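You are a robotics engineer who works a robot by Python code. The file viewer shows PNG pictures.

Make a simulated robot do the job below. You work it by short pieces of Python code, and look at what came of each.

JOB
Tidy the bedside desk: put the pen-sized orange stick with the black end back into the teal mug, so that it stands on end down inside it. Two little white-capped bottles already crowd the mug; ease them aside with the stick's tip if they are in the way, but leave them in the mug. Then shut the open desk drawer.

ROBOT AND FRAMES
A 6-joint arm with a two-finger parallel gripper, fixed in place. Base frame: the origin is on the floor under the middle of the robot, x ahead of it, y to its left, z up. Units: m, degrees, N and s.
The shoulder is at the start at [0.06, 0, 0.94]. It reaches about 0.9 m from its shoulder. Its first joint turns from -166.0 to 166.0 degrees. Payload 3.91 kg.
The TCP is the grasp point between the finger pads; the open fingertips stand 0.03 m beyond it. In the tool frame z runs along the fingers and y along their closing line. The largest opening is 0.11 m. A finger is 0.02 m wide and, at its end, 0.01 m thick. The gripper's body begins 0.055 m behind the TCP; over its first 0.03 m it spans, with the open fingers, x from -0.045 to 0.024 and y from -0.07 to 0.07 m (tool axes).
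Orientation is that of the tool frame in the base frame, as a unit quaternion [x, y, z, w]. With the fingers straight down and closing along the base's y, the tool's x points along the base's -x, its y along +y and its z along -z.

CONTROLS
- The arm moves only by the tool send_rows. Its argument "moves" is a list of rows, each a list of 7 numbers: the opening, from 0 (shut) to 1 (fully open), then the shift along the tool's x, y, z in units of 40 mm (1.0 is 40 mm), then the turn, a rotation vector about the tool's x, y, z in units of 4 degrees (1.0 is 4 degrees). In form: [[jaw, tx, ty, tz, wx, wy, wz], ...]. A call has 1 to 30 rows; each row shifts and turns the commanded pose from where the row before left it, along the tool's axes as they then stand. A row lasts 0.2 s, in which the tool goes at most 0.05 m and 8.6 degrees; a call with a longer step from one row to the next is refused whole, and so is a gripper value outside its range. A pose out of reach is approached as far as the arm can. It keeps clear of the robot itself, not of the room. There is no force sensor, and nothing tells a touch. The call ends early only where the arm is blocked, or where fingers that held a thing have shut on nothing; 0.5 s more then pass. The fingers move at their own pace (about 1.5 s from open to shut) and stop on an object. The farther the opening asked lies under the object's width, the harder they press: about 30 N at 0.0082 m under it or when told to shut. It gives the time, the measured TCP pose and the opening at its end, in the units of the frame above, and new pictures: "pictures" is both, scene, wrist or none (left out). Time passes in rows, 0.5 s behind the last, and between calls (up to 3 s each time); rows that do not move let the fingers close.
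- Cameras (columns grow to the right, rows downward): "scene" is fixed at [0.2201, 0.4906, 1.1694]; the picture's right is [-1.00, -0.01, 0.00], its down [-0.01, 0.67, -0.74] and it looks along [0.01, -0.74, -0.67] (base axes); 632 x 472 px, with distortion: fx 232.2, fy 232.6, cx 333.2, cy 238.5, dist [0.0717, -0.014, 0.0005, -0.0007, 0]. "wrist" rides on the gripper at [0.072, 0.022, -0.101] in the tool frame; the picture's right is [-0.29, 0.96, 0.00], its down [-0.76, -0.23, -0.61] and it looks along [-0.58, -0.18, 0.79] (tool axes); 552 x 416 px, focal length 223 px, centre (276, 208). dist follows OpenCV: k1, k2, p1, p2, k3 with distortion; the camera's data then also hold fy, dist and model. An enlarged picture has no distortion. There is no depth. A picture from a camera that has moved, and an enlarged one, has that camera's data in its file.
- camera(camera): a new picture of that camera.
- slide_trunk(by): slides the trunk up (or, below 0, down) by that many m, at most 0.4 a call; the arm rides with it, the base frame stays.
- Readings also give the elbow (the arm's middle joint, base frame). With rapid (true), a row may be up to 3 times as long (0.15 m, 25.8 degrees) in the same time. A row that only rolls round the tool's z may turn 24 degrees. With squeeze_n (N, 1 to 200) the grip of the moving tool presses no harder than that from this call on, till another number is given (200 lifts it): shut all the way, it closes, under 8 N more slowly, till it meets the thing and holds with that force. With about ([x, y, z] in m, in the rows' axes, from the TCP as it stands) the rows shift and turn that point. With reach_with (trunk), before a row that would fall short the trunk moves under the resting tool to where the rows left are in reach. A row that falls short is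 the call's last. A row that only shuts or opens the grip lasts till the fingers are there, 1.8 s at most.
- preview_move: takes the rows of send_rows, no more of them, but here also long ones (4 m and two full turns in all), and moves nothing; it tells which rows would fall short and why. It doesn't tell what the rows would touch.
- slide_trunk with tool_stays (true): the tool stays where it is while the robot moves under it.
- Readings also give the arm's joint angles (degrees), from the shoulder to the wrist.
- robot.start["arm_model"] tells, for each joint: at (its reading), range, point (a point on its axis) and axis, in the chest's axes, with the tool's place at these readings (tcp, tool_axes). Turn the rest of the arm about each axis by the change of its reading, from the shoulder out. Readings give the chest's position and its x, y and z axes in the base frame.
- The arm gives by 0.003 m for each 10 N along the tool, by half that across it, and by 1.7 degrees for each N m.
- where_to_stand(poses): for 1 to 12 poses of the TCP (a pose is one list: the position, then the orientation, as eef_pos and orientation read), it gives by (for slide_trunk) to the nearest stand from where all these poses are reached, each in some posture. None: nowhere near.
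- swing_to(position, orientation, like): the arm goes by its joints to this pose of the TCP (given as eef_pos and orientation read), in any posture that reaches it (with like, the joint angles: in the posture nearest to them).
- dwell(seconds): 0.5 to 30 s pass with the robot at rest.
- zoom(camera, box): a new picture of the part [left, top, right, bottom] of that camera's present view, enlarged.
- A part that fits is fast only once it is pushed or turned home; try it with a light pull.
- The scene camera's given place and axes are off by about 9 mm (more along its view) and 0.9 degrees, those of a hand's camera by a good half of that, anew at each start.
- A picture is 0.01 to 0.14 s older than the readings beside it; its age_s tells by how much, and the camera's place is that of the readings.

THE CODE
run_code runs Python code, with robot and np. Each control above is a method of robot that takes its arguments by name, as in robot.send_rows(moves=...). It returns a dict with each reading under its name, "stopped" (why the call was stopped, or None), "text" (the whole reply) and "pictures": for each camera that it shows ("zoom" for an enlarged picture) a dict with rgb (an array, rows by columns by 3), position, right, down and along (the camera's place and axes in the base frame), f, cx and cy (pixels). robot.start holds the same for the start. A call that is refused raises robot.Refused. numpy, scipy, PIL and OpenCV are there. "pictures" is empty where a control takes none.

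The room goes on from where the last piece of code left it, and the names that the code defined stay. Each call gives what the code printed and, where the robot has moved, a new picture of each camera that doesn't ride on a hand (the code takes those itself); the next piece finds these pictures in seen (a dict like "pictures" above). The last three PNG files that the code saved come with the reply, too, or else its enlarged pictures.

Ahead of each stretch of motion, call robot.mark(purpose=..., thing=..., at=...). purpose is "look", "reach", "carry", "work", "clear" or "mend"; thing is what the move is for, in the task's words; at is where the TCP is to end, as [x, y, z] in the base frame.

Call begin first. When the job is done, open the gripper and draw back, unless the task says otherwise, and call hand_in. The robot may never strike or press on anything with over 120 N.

Request:
begin()

```text
The code runs in /workdir/runs/start0.
clock: 0.0
eef_pos: [0.4527, -0.1266, 0.9483]
orientation: [0.0, 1.0, 0.0, 0.0]
opening: 0.1098
joint angles: [18.0, 21.2, 0.0, 87.5, 0.0, 71.3, -17.9]
elbow: [0.1602, -0.0316, 1.2888]
trunk travel left (down, up): [-0.38, 0.21]
chest position: [0.0007, 0.0004, 0.9392]
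chest axes: [[1.0, -0.0004, -0.0005], [0.0004, 1.0, -0.0002], [0.0005, 0.0002, 1.0]]
at 0 s; pictures: scene
```

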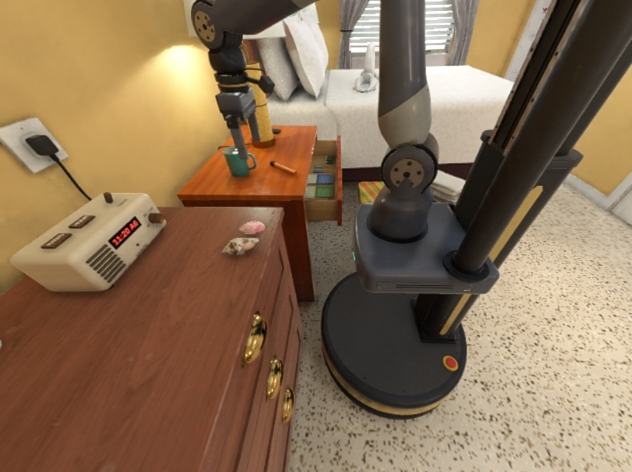

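```python
from PIL import Image
print(robot.start.keys())
print(robot.start["arm_model"])
def save(p,name,s=1):
    im=Image.fromarray(p['rgb'])
    if s!=1: im=im.resize((int(im.width*s),int(im.height*s)),Image.LANCZOS)
    im.save(name)
def info(p): print({k:(v if k!='rgb' else v.shape) for k,v in p.items()})
s0=robot.start['pictures']['scene']; info(s0)
w0=robot.camera(camera='wrist')['pictures']['wrist']; info(w0); save(w0,'w0.png',2)
z0=robot.zoom(camera='scene',box=[200,100,360,230])['pictures']['zoom']; info(z0); save(z0,'z0.png',1.5)
z1=robot.zoom(camera='scene',box=[210,125,315,195])['pictures']['zoom']; info(z1); save(z1,'z1.png',1.5)
```

```text
dict_keys(['stopped', 'text', 'clock', 'eef_pos', 'orientation', 'opening', 'joint angles', 'elbow', 'trunk travel left (down, up)', 'chest position', 'chest axes', 'pictures', 'arm_model'])
{'at': [17.97, 21.21, 0.0, 87.46, 0.0, 71.33, -17.95], 'range': [[-164.0, 164.0], [-84.0, 118.0], [0.0, 0.0], [2.0, 152.0], [-164.0, 164.0], [-115.0, 115.0], [-172.0, 172.0]], 'point': [[0.0596, -0.0001, -0.1654], [0.0595, -0.0002, 0.0002], [0.097, -0.0124, 0.102], [0.158, -0.0322, 0.3504], [0.2458, -0.0607, 0.2876], [0.4517, -0.1274, 0.2146], [0.4518, -0.1274, 0.1446]], 'axis': [[0.0005, 0.0002, -1.0], [0.3085, 0.9512, 0.0003], [0.0, 0.0, 0.0], [0.3085, 0.9512, 0.0003], [0.9013, -0.2922, -0.3197], [0.3085, 0.9512, 0.0004], [0.0005, 0.0002, -1.0]], 'slides': [False, False, False, False, False, False, False], 'tcp': [0.4518, -0.1274, 0.0096], 'tool_axes': [[-1.0, 0.0003, -0.0005], [0.0003, 1.0, 0.0002], [0.0005, 0.0002, -1.0]]}
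{'position': array([0.2201, 0.4906, 1.1694]), 'right': array([-0.9999, -0.0135,  0.    ]), 'down': array([-0.0091,  0.6721, -0.7404]), 'along': array([ 0.01  , -0.7403, -0.6722]), 'f': 232.2, 'cx': 333.2, 'cy': 238.5, 'fy': 232.6, 'dist': array([ 0.0717, -0.014 ,  0.0005, -0.0007,  0.    ]), 'model': 'radial', 'age_s': 0.032, 'rgb': (472, 632, 3)}
{'position': array([ 0.3803, -0.1045,  1.0511]), 'right': array([ 2.908e-01,  9.568e-01, -4.000e-04]), 'down': array([ 0.7603, -0.2308,  0.6072]), 'along': array([ 0.5808, -0.1768, -0.7945]), 'f': 223.4, 'cx': 276.0, 'cy': 208.0, 'age_s': 0.042, 'rgb': (416, 552, 3)}
{'position': array([0.2201, 0.4906, 1.1694]), 'right': array([-0.9999, -0.0135,  0.    ]), 'down': array([-0.0091,  0.6721, -0.7404]), 'along': array([ 0.01  , -0.7403, -0.6722]), 'f': 864.5, 'cx': 508.6, 'cy': 503.5, 'age_s': 0.032, 'rgb': (472, 632, 3)}
{'position': array([0.2201, 0.4906, 1.1694]), 'right': array([-0.9999, -0.0135,  0.    ]), 'down': array([-0.0091,  0.6721, -0.7404]), 'along': array([ 0.01  , -0.7403, -0.6722]), 'f': 1429.1, 'cx': 742.2, 'cy': 710.6, 'age_s': 0.032, 'rgb': (472, 632, 3)}
at 0 s; pictures: w0.png, z0.png, z1.png
```

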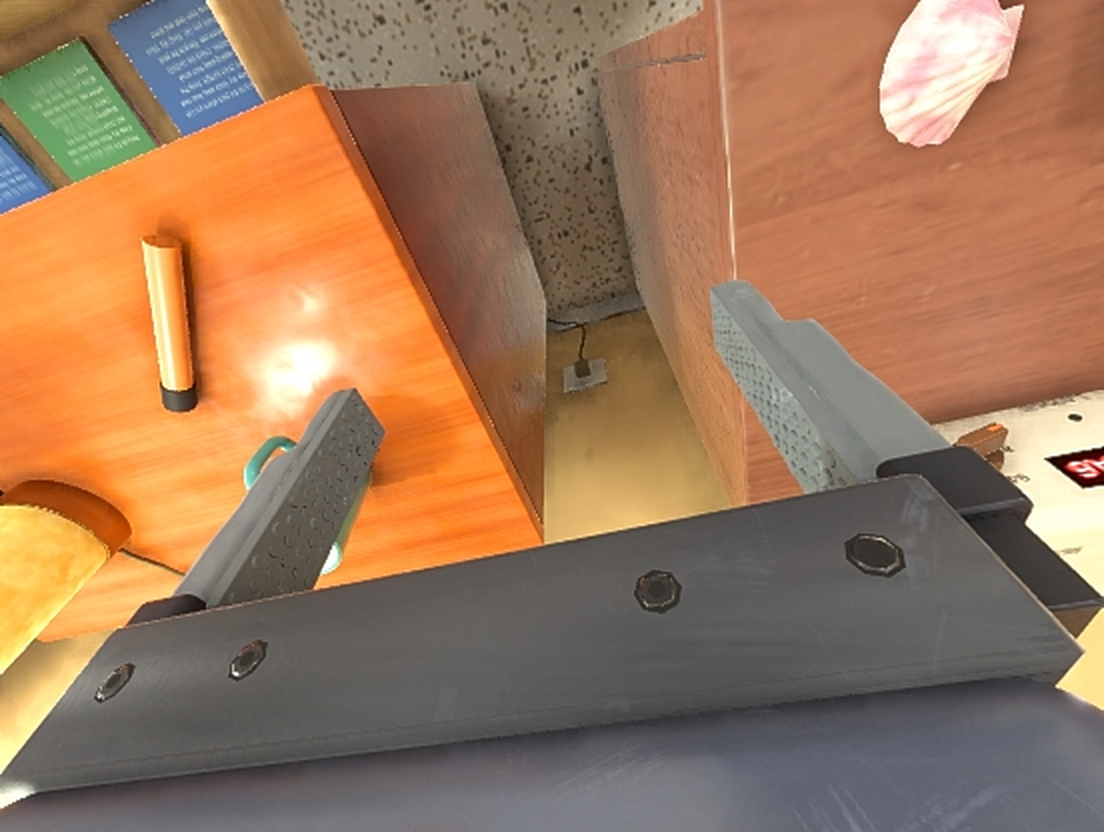

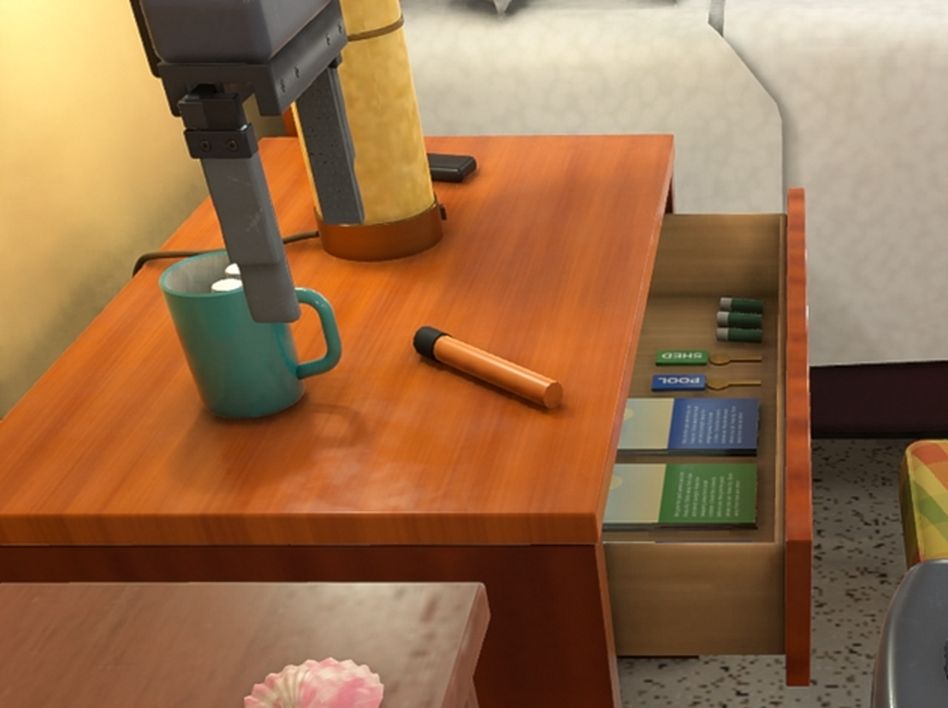

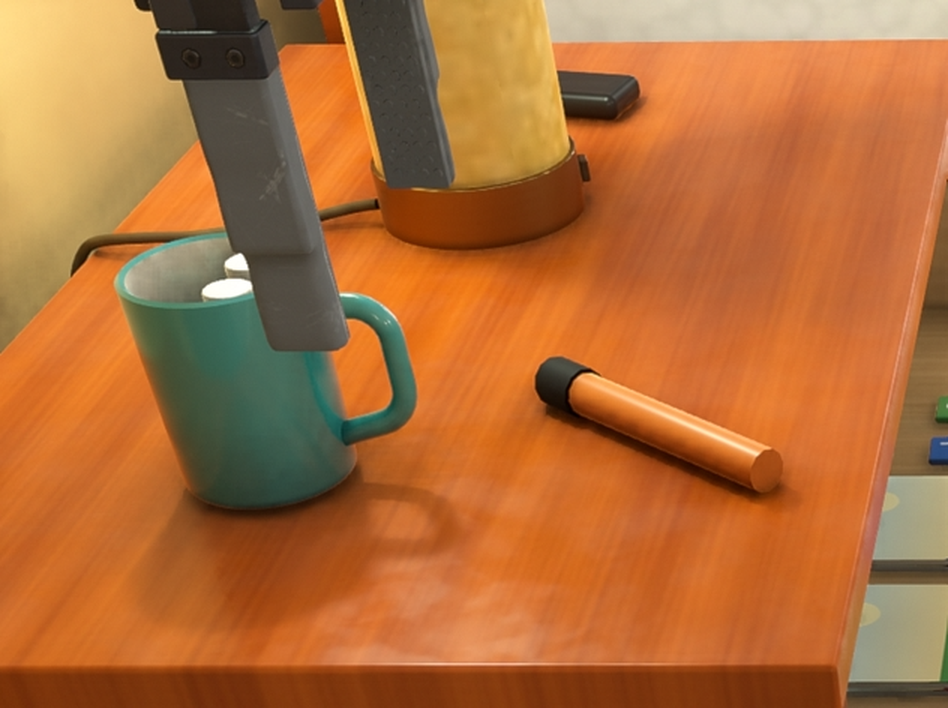

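```python
wz0=robot.zoom(camera='wrist',box=[30,100,190,220])['pictures']['zoom']; info(wz0); save(wz0,'wz0.png',2)
wz1=robot.zoom(camera='wrist',box=[80,0,240,120])['pictures']['zoom']; info(wz1); save(wz1,'wz1.png',2)
z2=robot.zoom(camera='scene',box=[160,0,400,180])['pictures']['zoom']; info(z2); save(z2,'z2.png',2)
```

```text
{'position': array([ 0.3803, -0.1045,  1.0511]), 'right': array([ 2.908e-01,  9.568e-01, -4.000e-04]), 'down': array([ 0.7603, -0.2308,  0.6072]), 'along': array([ 0.5808, -0.1768, -0.7945]), 'f': 770.8, 'cx': 848.7, 'cy': 373.6, 'age_s': 0.042, 'rgb': (416, 552, 3)}
{'position': array([ 0.3803, -0.1045,  1.0511]), 'right': array([ 2.908e-01,  9.568e-01, -4.000e-04]), 'down': array([ 0.7603, -0.2308,  0.6072]), 'along': array([ 0.5808, -0.1768, -0.7945]), 'f': 770.8, 'cx': 676.2, 'cy': 717.6, 'age_s': 0.042, 'rgb': (416, 552, 3)}
{'position': array([0.2201, 0.4906, 1.1694]), 'right': array([-0.9999, -0.0135,  0.    ]), 'down': array([-0.0091,  0.6721, -0.7404]), 'along': array([ 0.01  , -0.7403, -0.6722]), 'f': 629.4, 'cx': 452.4, 'cy': 618.1, 'age_s': 0.032, 'rgb': (472, 632, 3)}
at 0 s; pictures: wz0.png, wz1.png, z2.png
```

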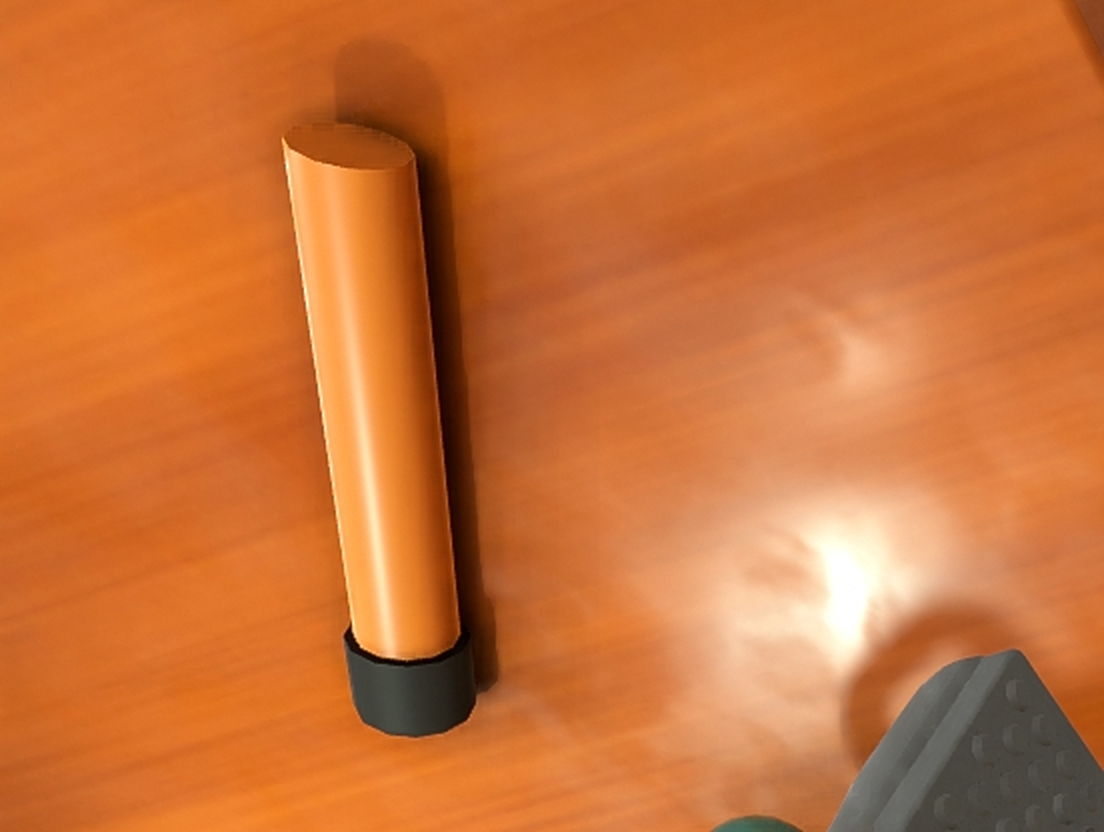

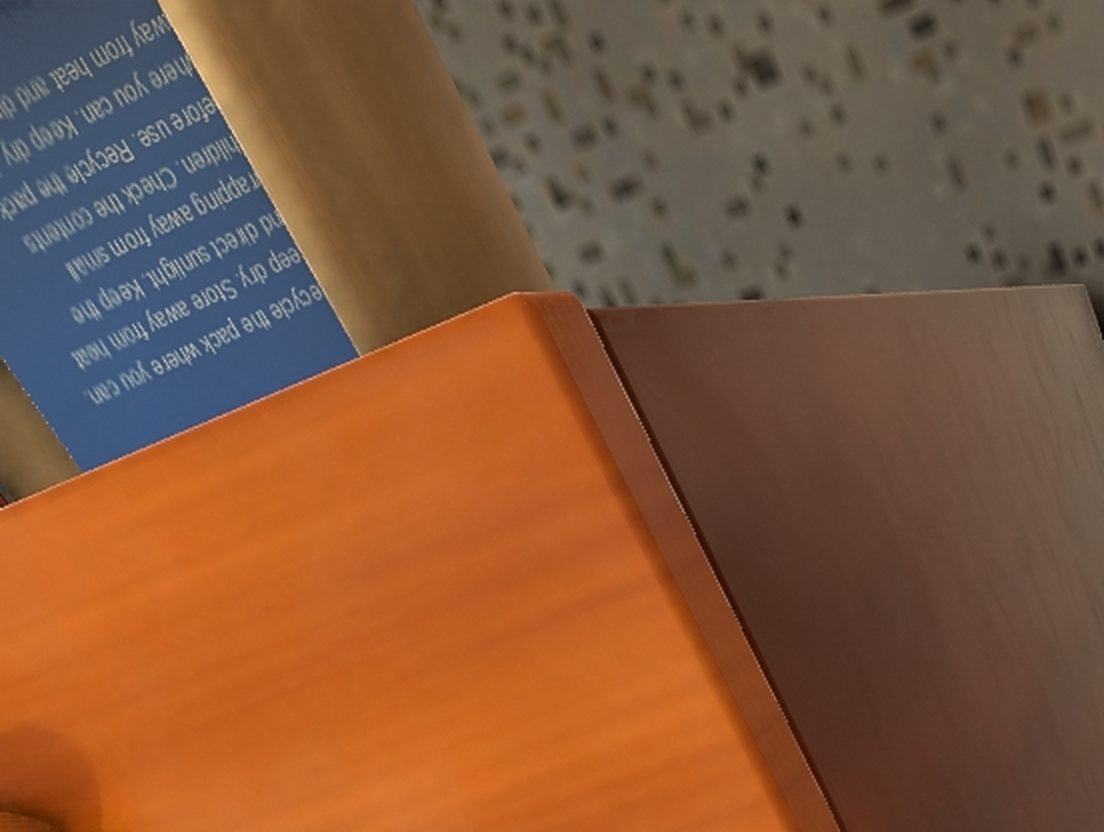

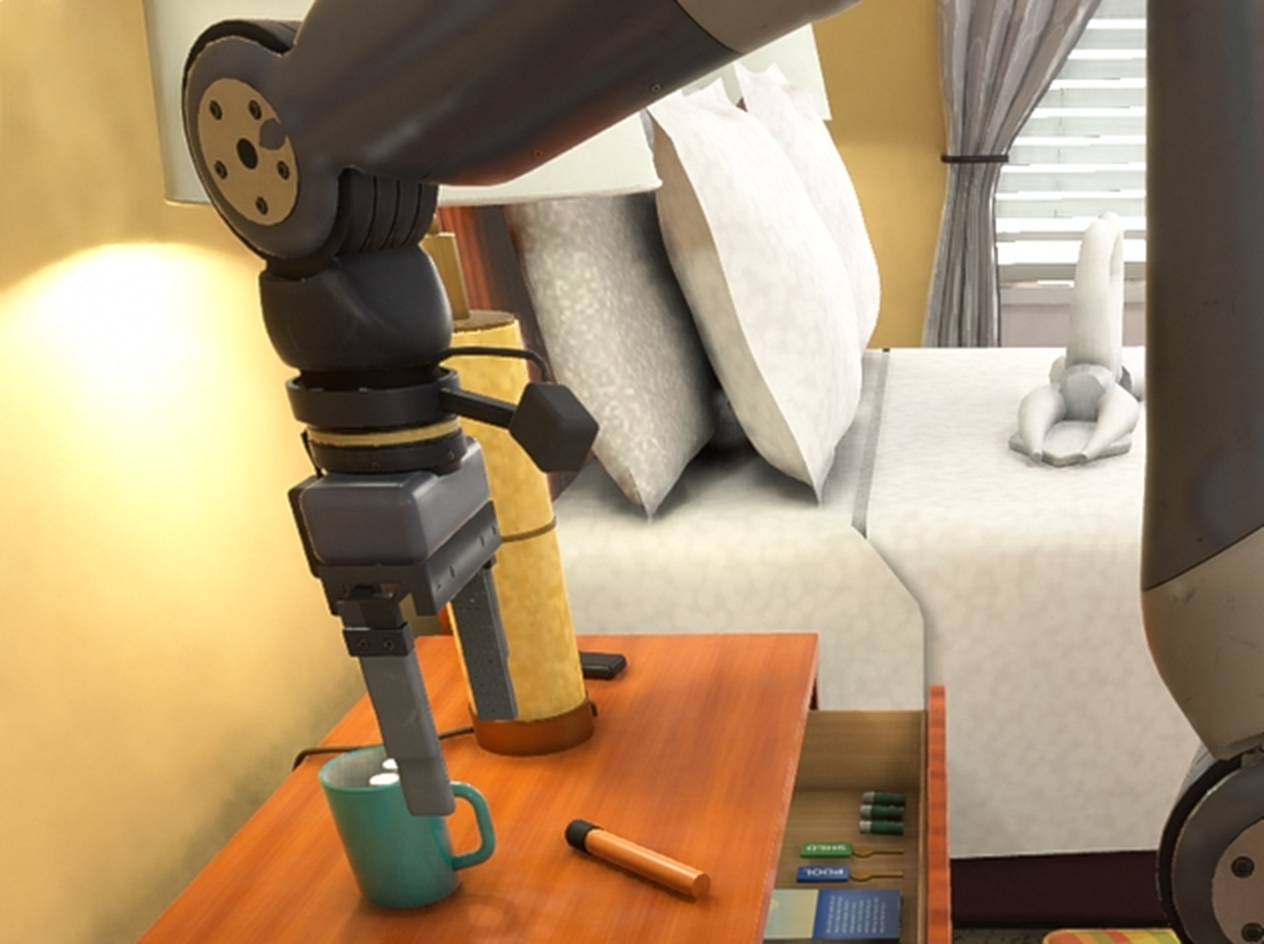

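```python
from scipy.spatial.transform import Rotation as Rot, Slerp
np.set_printoptions(precision=4,suppress=True)
def ray(p,u,v,s=1):
    u=(u+0.5)/s-0.5 if False else u/s; v=v/s
    d=p['along']+p['right']*(u-p['cx'])/p['f']+p['down']*(v-p['cy'])/p.get('fy',p['f'])
    return np.array(p['position']),d/np.linalg.norm(d)
def tri(*rs):
    A=np.zeros((3,3));b=np.zeros(3)
    for o,d in rs:
        M=np.eye(3)-np.outer(d,d);A+=M;b+=M@o
    x=np.linalg.solve(A,b)
    return x,[float(np.round(np.linalg.norm(np.cross(x-o,d)),4)) for o,d in rs]
def onz(r,z): o,d=r; return o+d*(z-o[2])/d[2]
def onax(r,i,z): o,d=r; return o+d*(z-o[i])/d[i]
def proj(p,X,s=1):
    d=np.array(X)-p['position']; z=d@p['along']
    return np.array([p['cx']+p['f']*(d@p['right'])/z,p['cy']+p.get('fy',p['f'])*(d@p['down'])/z]).T*s
print('corner',tri(ray(z1,838,666,1.5),ray(wz1,522,294,2)))
print('orange end',tri(ray(z1,767,470,1.5),ray(wz0,349,146,2)))
print('black junction',tri(ray(z1,582,392,1.5),ray(wz0,407,638,2)))
print('black end',tri(ray(z1,550,379,1.5),ray(wz0,414,705,2)))
# fingertip calibration
for sy in (1,-1):
  for sx in (1,-1):
    for yy in (0.055,0.065):
      X=np.array([0.4527+sx*0.01,-0.1266+sy*yy,0.9483-0.03]); print(X,proj(z1,X,1.5),proj(w0,X,2))
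```

```text
corner (array([ 0.3412, -0.2468,  0.7129]), [0.0015, 0.0015])
orange end (array([ 0.3891, -0.4029,  0.7185]), [0.0009, 0.0009])
black junction (array([ 0.4925, -0.4922,  0.7138]), [0.0021, 0.0021])
black end (array([ 0.5109, -0.5074,  0.7135]), [0.0018, 0.0018])
[ 0.4627 -0.0716  0.9183] [255.7626 357.3939] [720.0412 338.5387]
[ 0.4627 -0.0616  0.9183] [244.3184 373.1909] [751.4035 330.5256]
[ 0.4427 -0.0716  0.9183] [328.4743 357.817 ] [715.2843 281.9392]
[ 0.4427 -0.0616  0.9183] [317.9546 373.6249] [749.2992 272.4866]
[ 0.4627 -0.1816  0.9183] [364.9286 206.7067] [418.8841 415.4843]
[ 0.4627 -0.1916  0.9183] [373.5491 194.8074] [394.9479 421.6   ]
[ 0.4427 -0.1816  0.9183] [428.8176 207.0332] [392.2089 371.7212]
[ 0.4427 -0.1916  0.9183] [436.741  195.1268] [366.8036 378.7813]
at 0 s; pictures: none, as the robot has not moved
```

```python
zt=0.708
for n,(u,v) in dict(mug_front=(265,511),mug_left=(183,480),mug_right=(357,462),lamp_front=(480,249),lamp_l=(383,222),lamp_r=(585,205),far_l=(287,45)).items():
    print(n,onz(ray(z1,u,v,1.5),zt))
print('far right',onz(ray(z0,673,135,1.5),zt))
z3=robot.zoom(camera='scene',box=[215,135,275,180])['pictures']['zoom']; info(z3); save(z3,'z3.png',1.5)
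z4=robot.zoom(camera='scene',box=[270,125,410,230])['pictures']['zoom']; info(z4); save(z4,'z4.png',2)
wz2=robot.zoom(camera='wrist',box=[0,190,200,340])['pictures']['zoom']; info(wz2); save(wz2,'wz2.png',2)
```

```text
mug_front [ 0.6119 -0.3821  0.708 ]
mug_left [ 0.6585 -0.4111  0.708 ]
mug_right [ 0.5837 -0.4299  0.708 ]
lamp_front [ 0.5855 -0.6834  0.708 ]
lamp_l [ 0.6494 -0.7217  0.708 ]
lamp_r [ 0.5402 -0.7488  0.708 ]
far_l [ 0.7972 -1.0328  0.708 ]
far right [ 0.3415 -1.0483  0.708 ]
{'position': array([0.2201, 0.4906, 1.1694]), 'right': array([-0.9999, -0.0135,  0.    ]), 'down': array([-0.0091,  0.6721, -0.7404]), 'along': array([ 0.01  , -0.7403, -0.6722]), 'f': 2472.5, 'cx': 1236.4, 'cy': 1081.8, 'age_s': 0.032, 'rgb': (472, 632, 3)}
{'position': array([0.2201, 0.4906, 1.1694]), 'right': array([-0.9999, -0.0135,  0.    ]), 'down': array([-0.0091,  0.6721, -0.7404]), 'along': array([ 0.01  , -0.7403, -0.6722]), 'f': 1055.2, 'cx': 285.4, 'cy': 508.9, 'age_s': 0.032, 'rgb': (472, 632, 3)}
{'position': array([ 0.3803, -0.1045,  1.0511]), 'right': array([ 0.2908,  0.9568, -0.0004]), 'down': array([ 0.7603, -0.2308,  0.6072]), 'along': array([ 0.5808, -0.1768, -0.7945]), 'f': 616.6, 'cx': 761.8, 'cy': 50.7, 'age_s': 0.042, 'rgb': (416, 552, 3)}
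at 0 s; pictures: z3.png, z4.png, wz2.png
```

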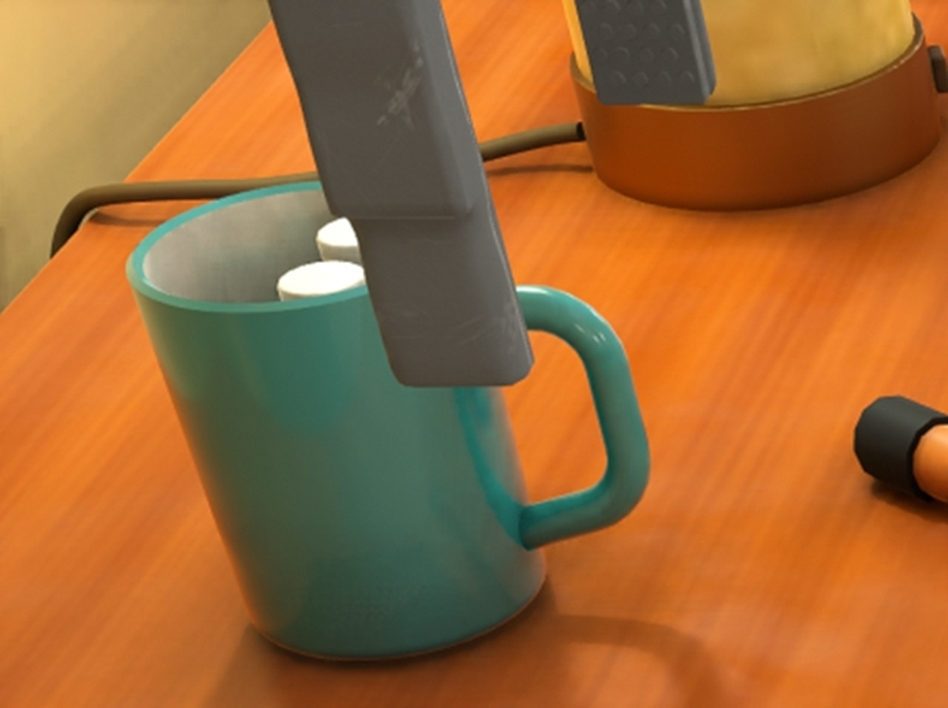

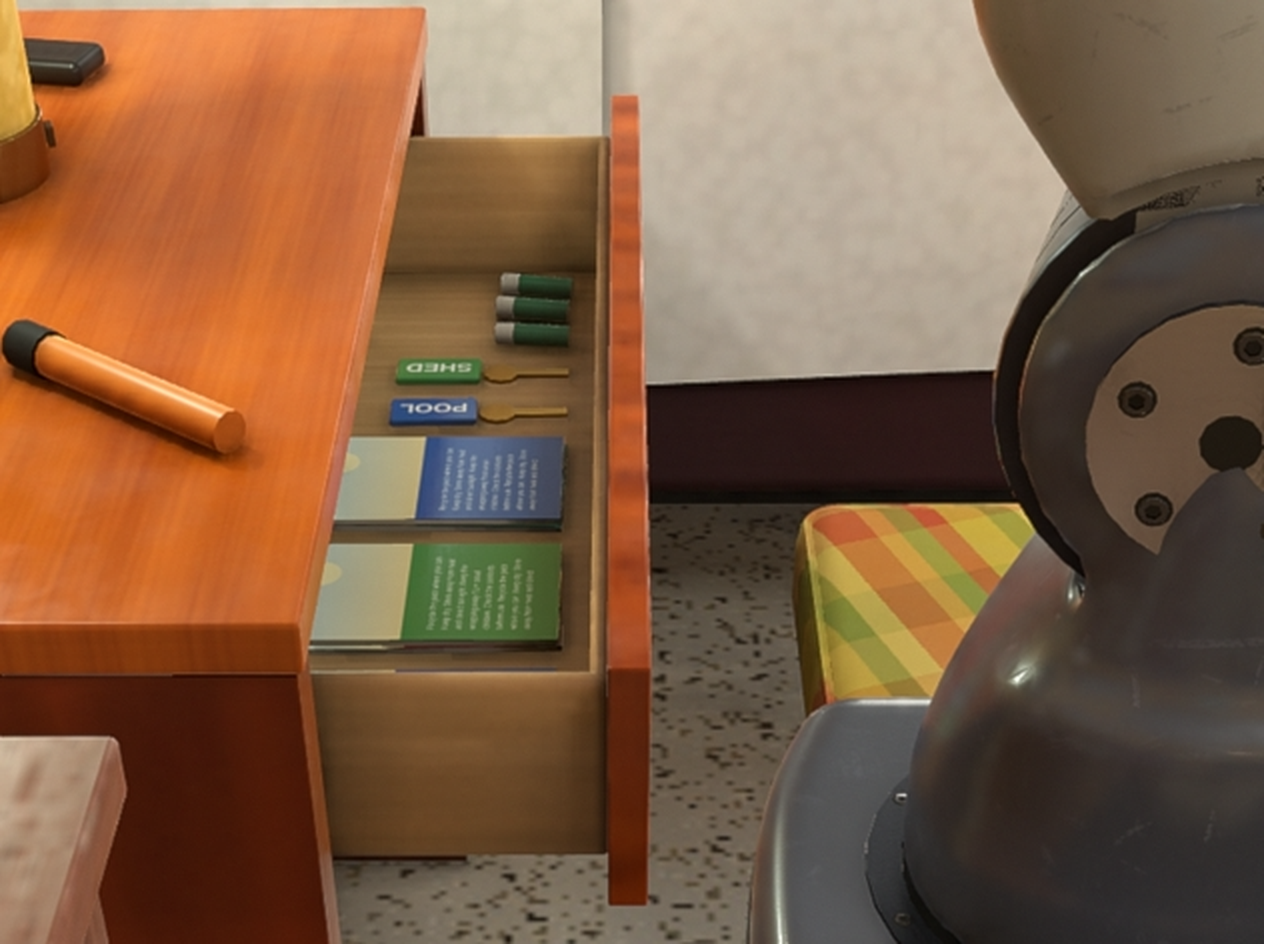

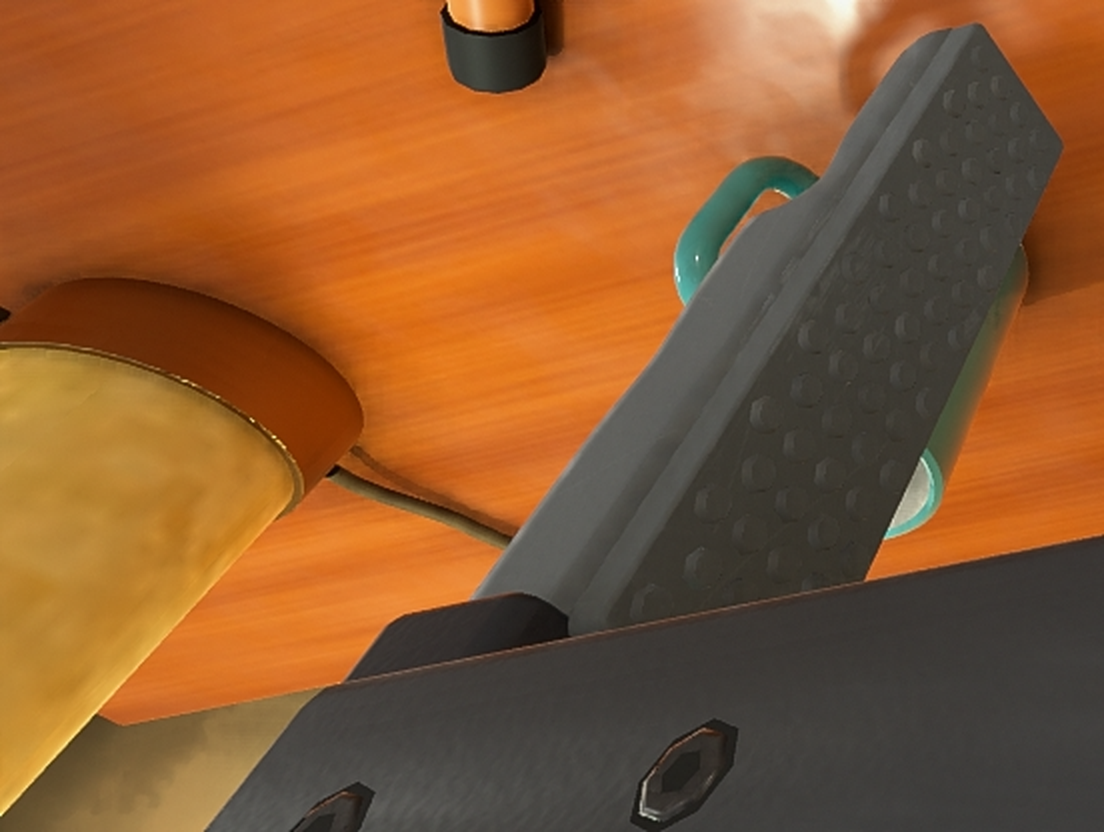

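```python
wf1=robot.zoom(camera='wrist',box=[120,180,220,255])['pictures']['zoom']; info(wf1); save(wf1,'wf1.png',2)
wf2=robot.zoom(camera='wrist',box=[335,130,435,205])['pictures']['zoom']; info(wf2); save(wf2,'wf2.png',2)
z5=robot.zoom(camera='scene',box=[215,115,285,167])['pictures']['zoom']; info(z5); save(z5,'z5.png',2)
```

```text
{'position': array([ 0.3803, -0.1045,  1.0511]), 'right': array([ 0.2908,  0.9568, -0.0004]), 'down': array([ 0.7603, -0.2308,  0.6072]), 'along': array([ 0.5808, -0.1768, -0.7945]), 'f': 1233.2, 'cx': 861.1, 'cy': 155.6, 'age_s': 0.042, 'rgb': (416, 552, 3)}
{'position': array([ 0.3803, -0.1045,  1.0511]), 'right': array([ 0.2908,  0.9568, -0.0004]), 'down': array([ 0.7603, -0.2308,  0.6072]), 'along': array([ 0.5808, -0.1768, -0.7945]), 'f': 1233.2, 'cx': -325.7, 'cy': 431.6, 'age_s': 0.042, 'rgb': (416, 552, 3)}
{'position': array([0.2201, 0.4906, 1.1694]), 'right': array([-0.9999, -0.0135,  0.    ]), 'down': array([-0.0091,  0.6721, -0.7404]), 'along': array([ 0.01  , -0.7403, -0.6722]), 'f': 2147.7, 'cx': 1068.1, 'cy': 1117.7, 'age_s': 0.032, 'rgb': (472, 632, 3)}
at 0 s; pictures: wf1.png, wf2.png, z5.png
```

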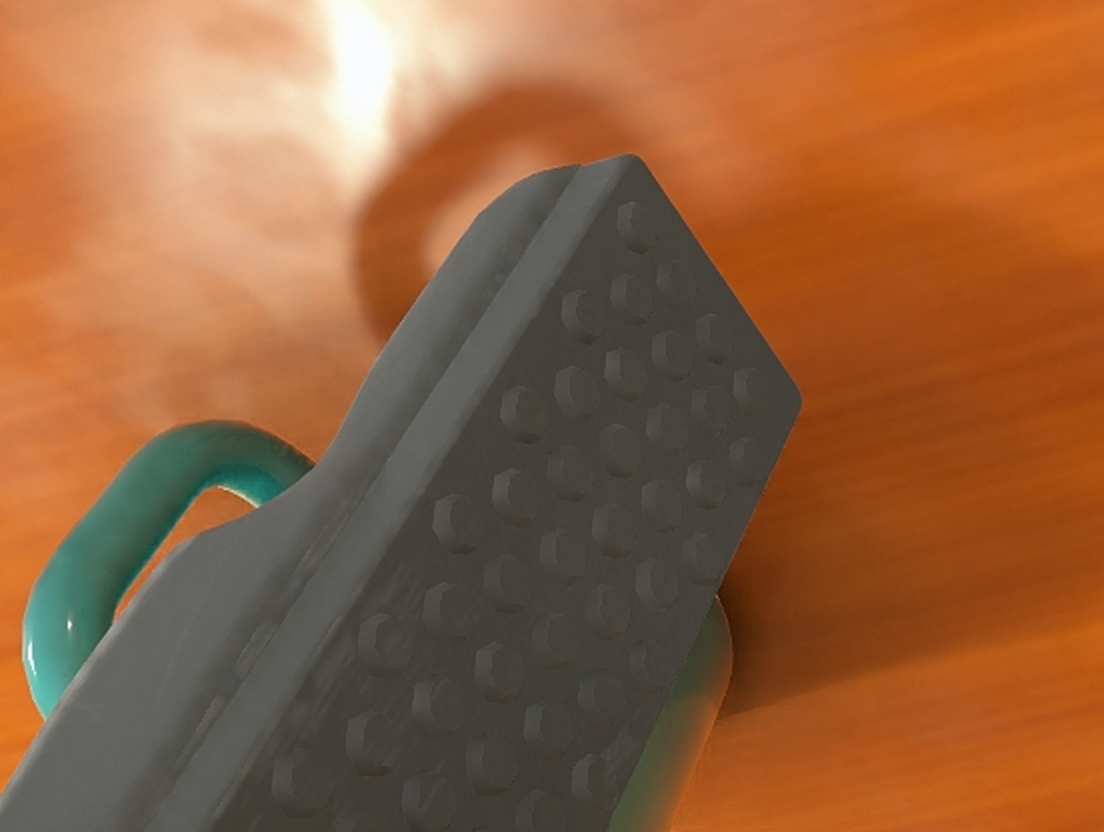

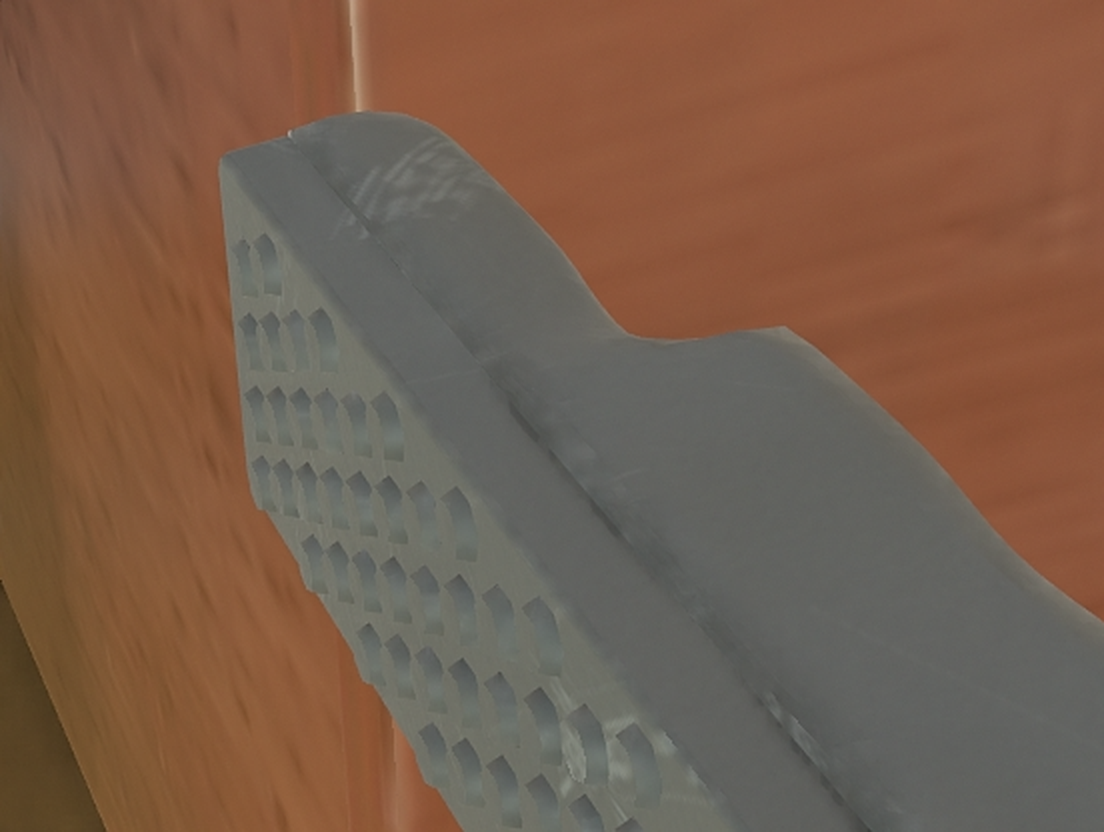

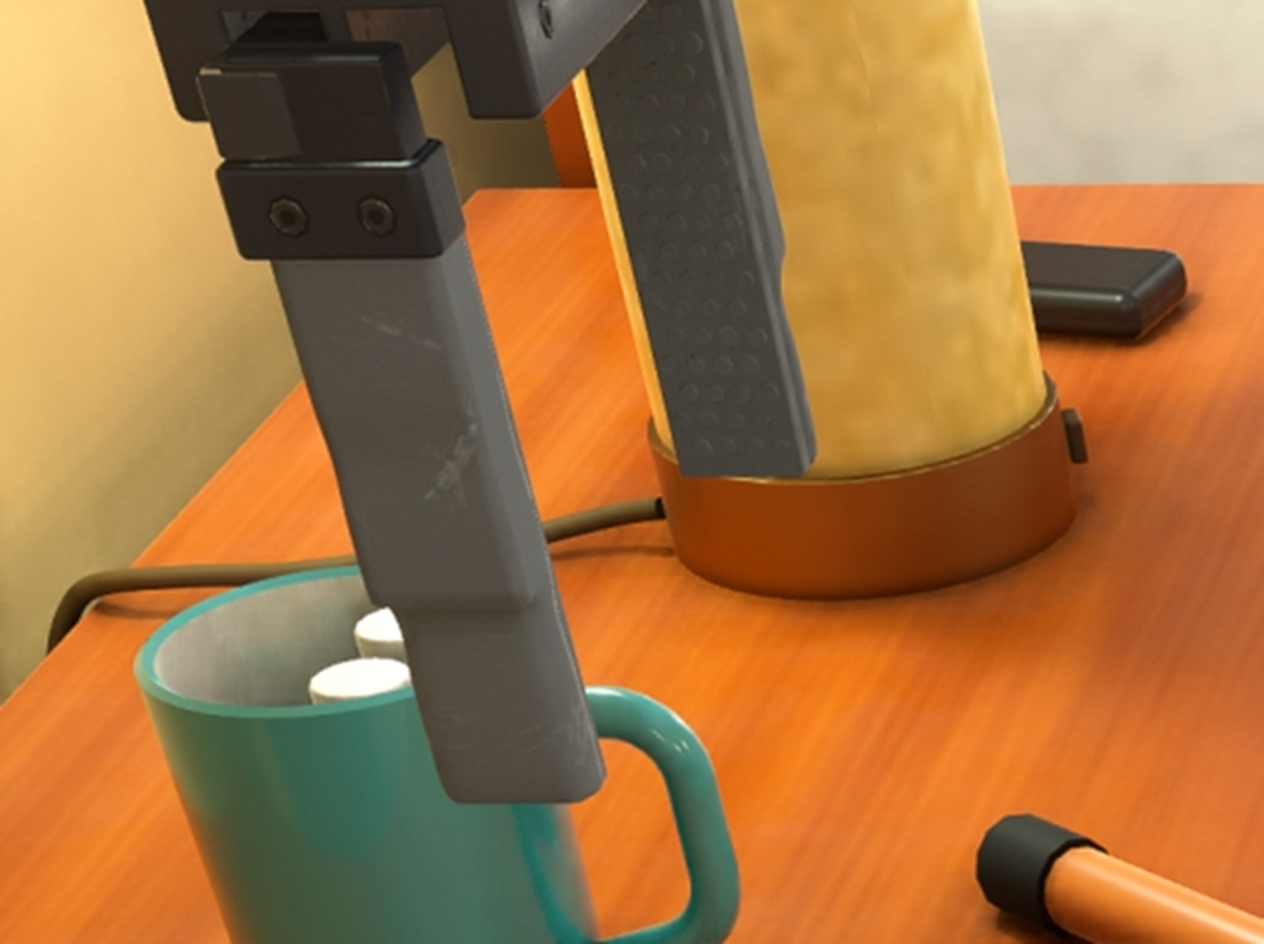

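```python
from scipy.optimize import least_squares
def Rc(p):
    M=np.stack([p['right'],p['down'],p['along']],1); U,_,Vt=np.linalg.svd(M); return U@Vt
def is_scene(p): return np.allclose(p['position'],s0['position'],atol=1e-3)
cal=np.zeros(12)
def C(p,c=None):
    c=cal if c is None else c
    c=c[:6] if is_scene(p) else c[6:12]
    R=Rc(p); R2=R@Rot.from_rotvec(c[3:]).as_matrix()
    q=dict(p); q['position']=p['position']+R@c[:3]; q['right'],q['down'],q['along']=R2.T
    return q
P0=np.array(robot.start['eef_pos']); R0=Rot.from_quat(robot.start['orientation'])
T=lambda v,P=P0,R=R0: P+R.apply(v)
known=[(wf1,(636,150),2,T([0.01,-0.055,0.03])),(wf1,(804,400),2,T([-0.01,-0.055,0.03])),
       (wf2,(219,155),2,T([0.01,0.055,0.03])),(wf2,(252,500),2,T([-0.01,0.055,0.03])),
       (z5,(681,476),2,T([-0.01,-0.055,0.03])),(z5,(803,477),2,T([0.01,-0.055,0.03])),
       (z5,(607,777),2,T([0.01,0.055,0.03])),(z5,(447,803),2,T([-0.01,0.064,0.03]))]
obs={'corner':[(z1,(838,666),1.5),(wz1,(522,294),2)],
     'oend':[(z1,(767,470),1.5),(wz0,(349,146),2)],
     'junc':[(z1,(582,392),1.5),(wz0,(407,638),2)],
     'cord':[(z5,(661,508),2),(wz2,(333,470),2)],
     'farl':[(z5,(477,188),2),(wz2,(122,725),2)],
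}
extra=[]
def BA(verbose=True):
    global cal,pts
    names=list(obs)
    x0=np.concatenate([cal]+[tri(*[ray(C(p),*uv,s) for p,uv,s in obs[n]])[0] for n in names])
    def res(x,show=False):
        c=x[:12]; r=list(c/np.array([.005,.005,.008,.009,.009,.009,.003,.003,.005,.0055,.0055,.0055]))
        for p,uv,s,X in known:
            q=C(p,c); e=(proj(q,X,s)-uv)/s/q['f']*((X-q['position'])@q['along']); r+=list(e/0.0005)
            if show: print('known',e*1000)
        PT={n:x[12+3*i:15+3*i] for i,n in enumerate(names)}
        for n in names:
            X=PT[n]
            for p,uv,s in obs[n]:
                q=C(p,c); d=((X-q['position'])@q['along']); e=(proj(q,X,s)-uv)/s/q['f']*d; r+=list(e/(0.0005+0.001*d))
                if show: print(n,e*1000)
        for f in extra: r+=list(f(PT))
        return np.array(r)
    sol=least_squares(res,x0,x_scale=0.01); cal=sol.x[:12]
    sd=np.sqrt(np.diag(np.linalg.inv(sol.jac.T@sol.jac)))
    if verbose: res(sol.x,True)
    pts={n:sol.x[12+3*i:15+3*i] for i,n in enumerate(names)}
    print('cal',cal,'cost',sol.cost)
    for i,n in enumerate(names): print(n,pts[n],sd[12+3*i:15+3*i])
extra.append(lambda P:[(P['corner'][2]-P['farl'][2])/0.001,(P['oend'][2]-P['corner'][2]-0.0115)/0.0015,(P['junc'][2]-P['oend'][2]-0.001)/0.001])
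BA()
```

```text
known [ 0.0043 -0.2811]
known [0.4609 0.2697]
known [-0.0705  0.0456]
known [-0.1408 -0.0766]
known [-0.302   0.1055]
known [ 0.5116 -0.1414]
known [ 0.2887 -0.1576]
known [-0.359   0.2044]
corner [-1.0425  0.6699]
corner [-0.2421 -0.1567]
oend [-0.2501 -0.052 ]
oend [-0.0251 -0.0575]
junc [ 0.527 -0.341]
junc [0.1335 0.091 ]
cord [-0.1269 -0.0372]
cord [-0.02   -0.0474]
farl [-0.2271 -0.1494]
farl [-0.0306 -0.1102]
cal [-0.0002  0.0046 -0.0009 -0.0048 -0.0106  0.0053  0.0062 -0.0049  0.014
  0.007   0.0027  0.0003] cost 12.559314959154044
corner [ 0.3483 -0.2353  0.7108] [0.0012 0.0017 0.0028]
oend [ 0.3942 -0.3795  0.7221] [0.0012 0.0031 0.0029]
junc [ 0.4909 -0.4563  0.7231] [0.0019 0.004  0.003 ]
cord [ 0.6514 -0.6879  0.7239] [0.0066 0.0146 0.0071]
farl [ 0.8025 -1.0044  0.7108] [0.006  0.0123 0.003 ]
at 0 s; pictures: none, as the robot has not moved
```

```python
am=robot.start['arm_model']; J=[0,1,3,4,5,6]
q_at=np.array(am['at'])[J]; AX=np.array(am['axis'])[J]; AX/=np.linalg.norm(AX,axis=1)[:,None]; PT0=np.array(am['point'])[J]; RG=np.array(am['range'])[J]
chest=np.array(robot.start['chest position'])
RT0=Rot.from_matrix(np.array(am['tool_axes']).T).as_matrix()
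def fk(q,ch=None,full=False):
    ch=chest if ch is None else ch
    R=np.eye(3);t=np.zeros(3);js=[]
    for i in range(6):
        js.append(R@PT0[i]+t+ch)
        Ri=Rot.from_rotvec(AX[i]*np.radians(q[i]-q_at[i])).as_matrix()
        t=R@(PT0[i]-Ri@PT0[i])+t; R=R@Ri
    p=R@np.array(am['tcp'])+t+ch
    return (p,R@RT0,js) if full else (p,R@RT0)
def ik(p,R,q0,ch=None):
    Rm=R.as_matrix()
    def r(q):
        a,b=fk(q,ch); return np.concatenate([(a-p)*5,Rot.from_matrix(b@Rm.T).as_rotvec()])
    s=least_squares(r,q0,x_scale=30,method='lm'); return s.x,np.linalg.norm(s.fun)
def ori(az,tilt,top=False):
    a,t=np.radians([az,tilt]); h=np.array([np.cos(a),np.sin(a),0]); up=np.array([0,0,1.])
    z=h*np.sin(t)-up*np.cos(t); x=-h*np.cos(t)-up*np.sin(t)
    if top: x=-x
    return Rot.from_matrix(np.stack([x,np.cross(z,x),z],1))
def track(pa,Ra,pb,Rb,q,n=12,ch=None,show=True):
    S=Slerp([0,1],Rot.concatenate([Ra,Rb]))
    for t in np.linspace(0,1,n+1)[1:]:
        q,e=ik(pa+(pb-pa)*t,S(t),q,ch)
        if show: print(np.round(q).astype(int),round(e,3),np.round(fk(q,ch,True)[2][4],3))
    return q
d=pts['junc']-pts['oend']; az=np.degrees(np.arctan2(d[1],d[0])); print(az)
for al in (15,30,45):
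    print('alpha',al)
    Rg=ori(az,al); pg=np.array([0.412,-0.394,0.722])-Rg.apply([0,0,0.024])
    q=track(P0,R0,pg,Rg,q_at,8)
    for psi in (-110,-80,0,30):
        Rf=ori(psi,90-al,True); pf=np.array([0.63,-0.40,0.97])-Rf.apply([0,0,0.024])
        for seed in ([35,50,60,90,60,90],[35,50,60,-90,60,-90]):
            qq,e=ik(pf,Rf,np.array(seed,float)); print('   psi',psi,np.round(qq),round(e,3),'turn',round(np.degrees((Rg.inv()*Rf).magnitude())))
c2=C(z2)
for uv in ((165,200),(660,185),(145,0)): print('shade',onax(ray(c2,*uv,2),1,-0.71))
```

```text
-38.45283575580449
alpha 15
[ 22  23  90   0  65 -18] 0.0 [ 0.441 -0.157  1.128]
[ 27  25  92   0  59 -17] 0.0 [ 0.429 -0.187  1.102]
[ 31  28  93   1  53 -17] 0.0 [ 0.417 -0.216  1.076]
[ 35  32  93   1  48 -17] 0.0 [ 0.406 -0.245  1.05 ]
[ 39  35  93   2  43 -17] 0.0 [ 0.395 -0.274  1.024]
[ 43  40  91   3  38 -16] 0.0 [ 0.385 -0.302  0.997]
[ 46  44  89   4  34 -16] 0.0 [ 0.375 -0.33   0.97 ]
[ 49  49  86   6  30 -15] 0.0 [ 0.366 -0.357  0.943]
   psi -110 [ 17.  73.  20. 105. -93.  93.] 0.0 turn 131
   psi -110 [ 17.  73.  20. -75.  93. -87.] 0.0 turn 131
   psi -80 [ 19.  51.  62.  93. -58. 109.] 0.0 turn 151
   psi -80 [ 19.  51.  62. -87.  58. -71.] 0.0 turn 151
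   psi 0 [49. 47. 70. 95. 47. 67.] 0.0 turn 153
   psi 0 [  49.   47.   70.  -85.  -47. -113.] 0.0 turn 153
   psi 30 [53. 64. 38. 76. 81. 80.] 0.0 turn 133
   psi 30 [  53.   64.   38. -104.  -81. -100.] 0.0 turn 133
alpha 30
[ 22  22  92   0  63 -18] 0.0 [ 0.434 -0.154  1.127]
[ 27  23  95   0  54 -18] 0.0 [ 0.415 -0.181  1.1  ]
[ 31  26  97   1  46 -18] 0.0 [ 0.398 -0.206  1.072]
[ 36  29  99   3  37 -19] 0.0 [ 0.38  -0.231  1.043]
[ 40  32 100   6  29 -21] 0.0 [ 0.364 -0.255  1.014]
[ 44  37 100  11  21 -25] 0.0 [ 0.349 -0.278  0.983]
[ 48  42  99  21  14 -34] 0.0 [ 0.335 -0.301  0.952]
[ 51  47  98  45   9 -55] 0.0 [ 0.322 -0.323  0.92 ]
   psi -110 [ 19.  71.  13. 120. -94.  86.] 0.0 turn 131
   psi -110 [ 19.  71.  14. -60.  94. -94.] 0.0 turn 131
   psi -80 [ 21.  49.  56. 116. -56.  88.] 0.0 turn 151
   psi -80 [ 21.  49.  56. -64.  56. -92.] 0.0 turn 151
   psi 0 [47. 45. 63. 65. 44. 94.] 0.0 turn 153
   psi 0 [  47.   45.   63. -115.  -44.  -86.] 0.0 turn 153
   psi 30 [51. 62. 33. 60. 80. 91.] 0.0 turn 133
   psi 30 [  51.   62.   33. -120.  -80.  -89.] 0.0 turn 133
alpha 45
[ 22  21  93   0  60 -18] 0.0 [ 0.427 -0.151  1.126]
[ 27  22  98   1  49 -18] 0.0 [ 0.402 -0.174  1.097]
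[ 32  24 102   3  37 -20] 0.0 [ 0.378 -0.196  1.066]
[ 36  27 105   7  26 -24] 0.0 [ 0.356 -0.217  1.033]
[ 41  31 107  19  15 -35] 0.0 [ 0.335 -0.237  0.998]
[ 45  36 108  70   7 -85] 0.0 [ 0.316 -0.256  0.961]
[  49   42  108  136   12 -150] 0.0 [ 0.3   -0.275  0.923]
[  53   49  106  152   21 -164] 0.0 [ 0.285 -0.293  0.884]
   psi -110 [  22.   74.    1.  134. -100.   78.] 0.0 turn 131
   psi -110 [  22.   74.    1.  -46.  100. -102.] 0.0 turn 131
   psi -80 [ 24.  50.  45. 139. -62.  69.] 0.0 turn 151
   psi -80 [  24.   50.   45.  -41.   62. -111.] 0.0 turn 151
   psi 0 [ 44.  47.  52.  38.  53. 120.] 0.0 turn 153
   psi 0 [  44.   47.   52. -142.  -53.  -60.] 0.0 turn 153
   psi 30 [ 48.  62.  23.  44.  85. 101.] 0.0 turn 133
   psi 30 [  48.   62.   23. -136.  -85.  -79.] 0.0 turn 133
shade [ 0.7943 -0.71    1.108 ]
shade [ 0.4228 -0.71    1.1128]
shade [ 0.7644 -0.71    1.2142]
at 0 s; pictures: none, as the robot has not moved
```

```python
cmdP=P0.copy(); cmdR=R0; cmdJ=1.0
def rows_for(poses,P=None,R=None):
    P=cmdP if P is None else P; R=cmdR if R is None else R; rows=[]
    for p,r,j in poses:
        rows.append([float(j)]+list(map(float,R.inv().apply(p-P)/0.04))+list(map(float,np.degrees((R.inv()*r).as_rotvec())/4))); P,R=p,r
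    return rows
def go(poses,**kw):
    global cmdP,cmdR,cmdJ,last,mP,mR
    rows=rows_for(poses); last=robot.send_rows(moves=rows,**kw)
    cmdP,cmdR,cmdJ=poses[-1]
    mP=np.array(last['eef_pos']); mR=Rot.from_quat(last['orientation'])
    print(last['text']); print('stopped',last['stopped'],'err mm',(mP-cmdP)*1000,'deg',np.degrees((mR*cmdR.inv()).as_rotvec()))
    return last
def ease(n,r=0.25):
    t=(np.arange(n)+0.5)/n; v=np.minimum(1,np.minimum(t,1-t)/r); v=np.sin(v*np.pi/2); return np.cumsum(v)/v.sum()
def bez(cp,s):
    cp=np.array(cp); tt=np.linspace(0,1,400)
    from math import comb
    n=len(cp)-1; X=sum(comb(n,i)*((1-tt)**(n-i)*tt**i)[:,None]*cp[i] for i in range(n+1))
    L=np.concatenate([[0],np.cumsum(np.linalg.norm(np.diff(X,axis=0),axis=1))]); 
    if L[-1]<1e-9: return np.repeat(cp[:1],len(s),0)
    L/=L[-1]
    return np.stack([np.interp(s,L,X[:,k]) for k in range(3)],1)
def check(poses,q=None,ch=None):
    q=np.array((last if 'last' in globals() else robot.start)['joint angles'])[J] if q is None else q
    ch=np.array((last if 'last' in globals() else robot.start)['chest position']) if ch is None else ch
    for (p,r,j),row in zip(poses,rows_for(poses)):
        q,e=ik(p,r,q,ch); print(np.round(p,3),np.round(q).astype(int),round(e,3),'wrist',np.round(fk(q,ch,True)[2][4],2),'step',round(np.linalg.norm(row[1:4])*40),round(np.linalg.norm(row[4:])*4,1))
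    return q
al=25; u=d/np.linalg.norm(d); Rg=ori(az,al)
G=pts['oend']+u*0.018
ph=G-Rg.apply([0,0,0.026+0.06])
s=ease(14); S=Slerp([0,1],Rot.concatenate([R0,Rg]))
X=bez([P0,ph-Rg.apply([0,0,0.07])+[0.02,0,0],ph],s)
poses=[(X[i],S(min(1,s[i])),1-0.5*min(1,s[i])) for i in range(len(s))]
check(poses)
print(robot.preview_move(moves=rows_for(poses))['text'])
robot.mark(purpose='reach',thing='orange stick with the black end',at=list(map(float,G-Rg.apply([0,0,0.026]))))
r=go(poses,pictures='wrist'); w1=r['pictures']['wrist']; save(w1,'w1.png',2); P1,R1=mP,mR
z6=robot.zoom(camera='scene',box=[215,135,275,180])['pictures']['zoom']; save(z6,'z6.png',2)
z7=robot.zoom(camera='scene',box=[255,125,325,178])['pictures']['zoom']; save(z7,'z7.png',2)
```

```text
[ 0.451 -0.132  0.946] [ 19  21  88   0  70 -18] 0.0 wrist [ 0.45 -0.13  1.15] step 6 0.9
[ 0.446 -0.146  0.941] [ 21  21  89   0  68 -18] 0.0 wrist [ 0.44 -0.14  1.15] step 16 2.5
[ 0.439 -0.167  0.932] [ 24  21  91   0  64 -18] 0.0 wrist [ 0.43 -0.16  1.14] step 23 3.6
[ 0.431 -0.19   0.923] [ 27  21  93   0  60 -18] 0.0 wrist [ 0.41 -0.18  1.13] step 26 4.0
[ 0.424 -0.213  0.913] [ 31  21  95   1  56 -19] 0.0 wrist [ 0.4  -0.2   1.12] step 26 4.0
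[ 0.416 -0.235  0.903] [ 34  22  96   2  52 -19] 0.0 wrist [ 0.38 -0.22  1.1 ] step 26 4.0
[ 0.409 -0.258  0.892] [ 37  23  97   3  47 -20] 0.0 wrist [ 0.37 -0.24  1.09] step 26 4.0
[ 0.402 -0.28   0.88 ] [ 41  24  98   4  43 -21] 0.0 wrist [ 0.36 -0.25  1.08] step 26 4.0
[ 0.395 -0.302  0.867] [ 44  26  99   5  39 -21] 0.0 wrist [ 0.34 -0.27  1.06] step 26 4.0
[ 0.389 -0.323  0.853] [ 46  28  99   7  34 -23] 0.0 wrist [ 0.33 -0.29  1.05] step 26 4.0
[ 0.384 -0.342  0.837] [ 49  31  99  10  29 -24] 0.0 wrist [ 0.32 -0.3   1.03] step 26 4.0
[ 0.381 -0.358  0.82 ] [ 50  34  99  13  25 -25] 0.0 wrist [ 0.32 -0.31  1.01] step 23 3.6
[ 0.38  -0.366  0.806] [ 51  36 100  15  21 -26] 0.0 wrist [ 0.31 -0.31  0.99] step 16 2.5
[ 0.38  -0.368  0.8  ] [ 51  37 100  16  20 -27] 0.0 wrist [ 0.31 -0.31  0.99] step 6 0.9
every row is in reach
clock: 3.3
eef_pos: [0.3795, -0.3694, 0.7998]
orientation: [0.323, 0.921, -0.073, 0.204]
opening: 0.0563
joint angles: [51.4, 36.5, 0.0, 99.9, 16.1, 19.8, -26.8]
elbow: [0.1825, -0.1498, 1.2487]
joints allow a turn about the tool's z of: [200.0, -140.0]
trunk travel left (down, up): [-0.38, 0.21]
chest position: [0.0005, -0.0001, 0.9393]
chest axes: [[1.0, 0.0, -0.0003], [0.0, 1.0, 0.0003], [0.0003, -0.0003, 1.0]]
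stopped None err mm [-0.2927 -1.3401 -0.4176] deg [-0.1405  0.0704 -0.2334]
at 3 s; pictures: scene, w1.png, z6.png, z7.png
```

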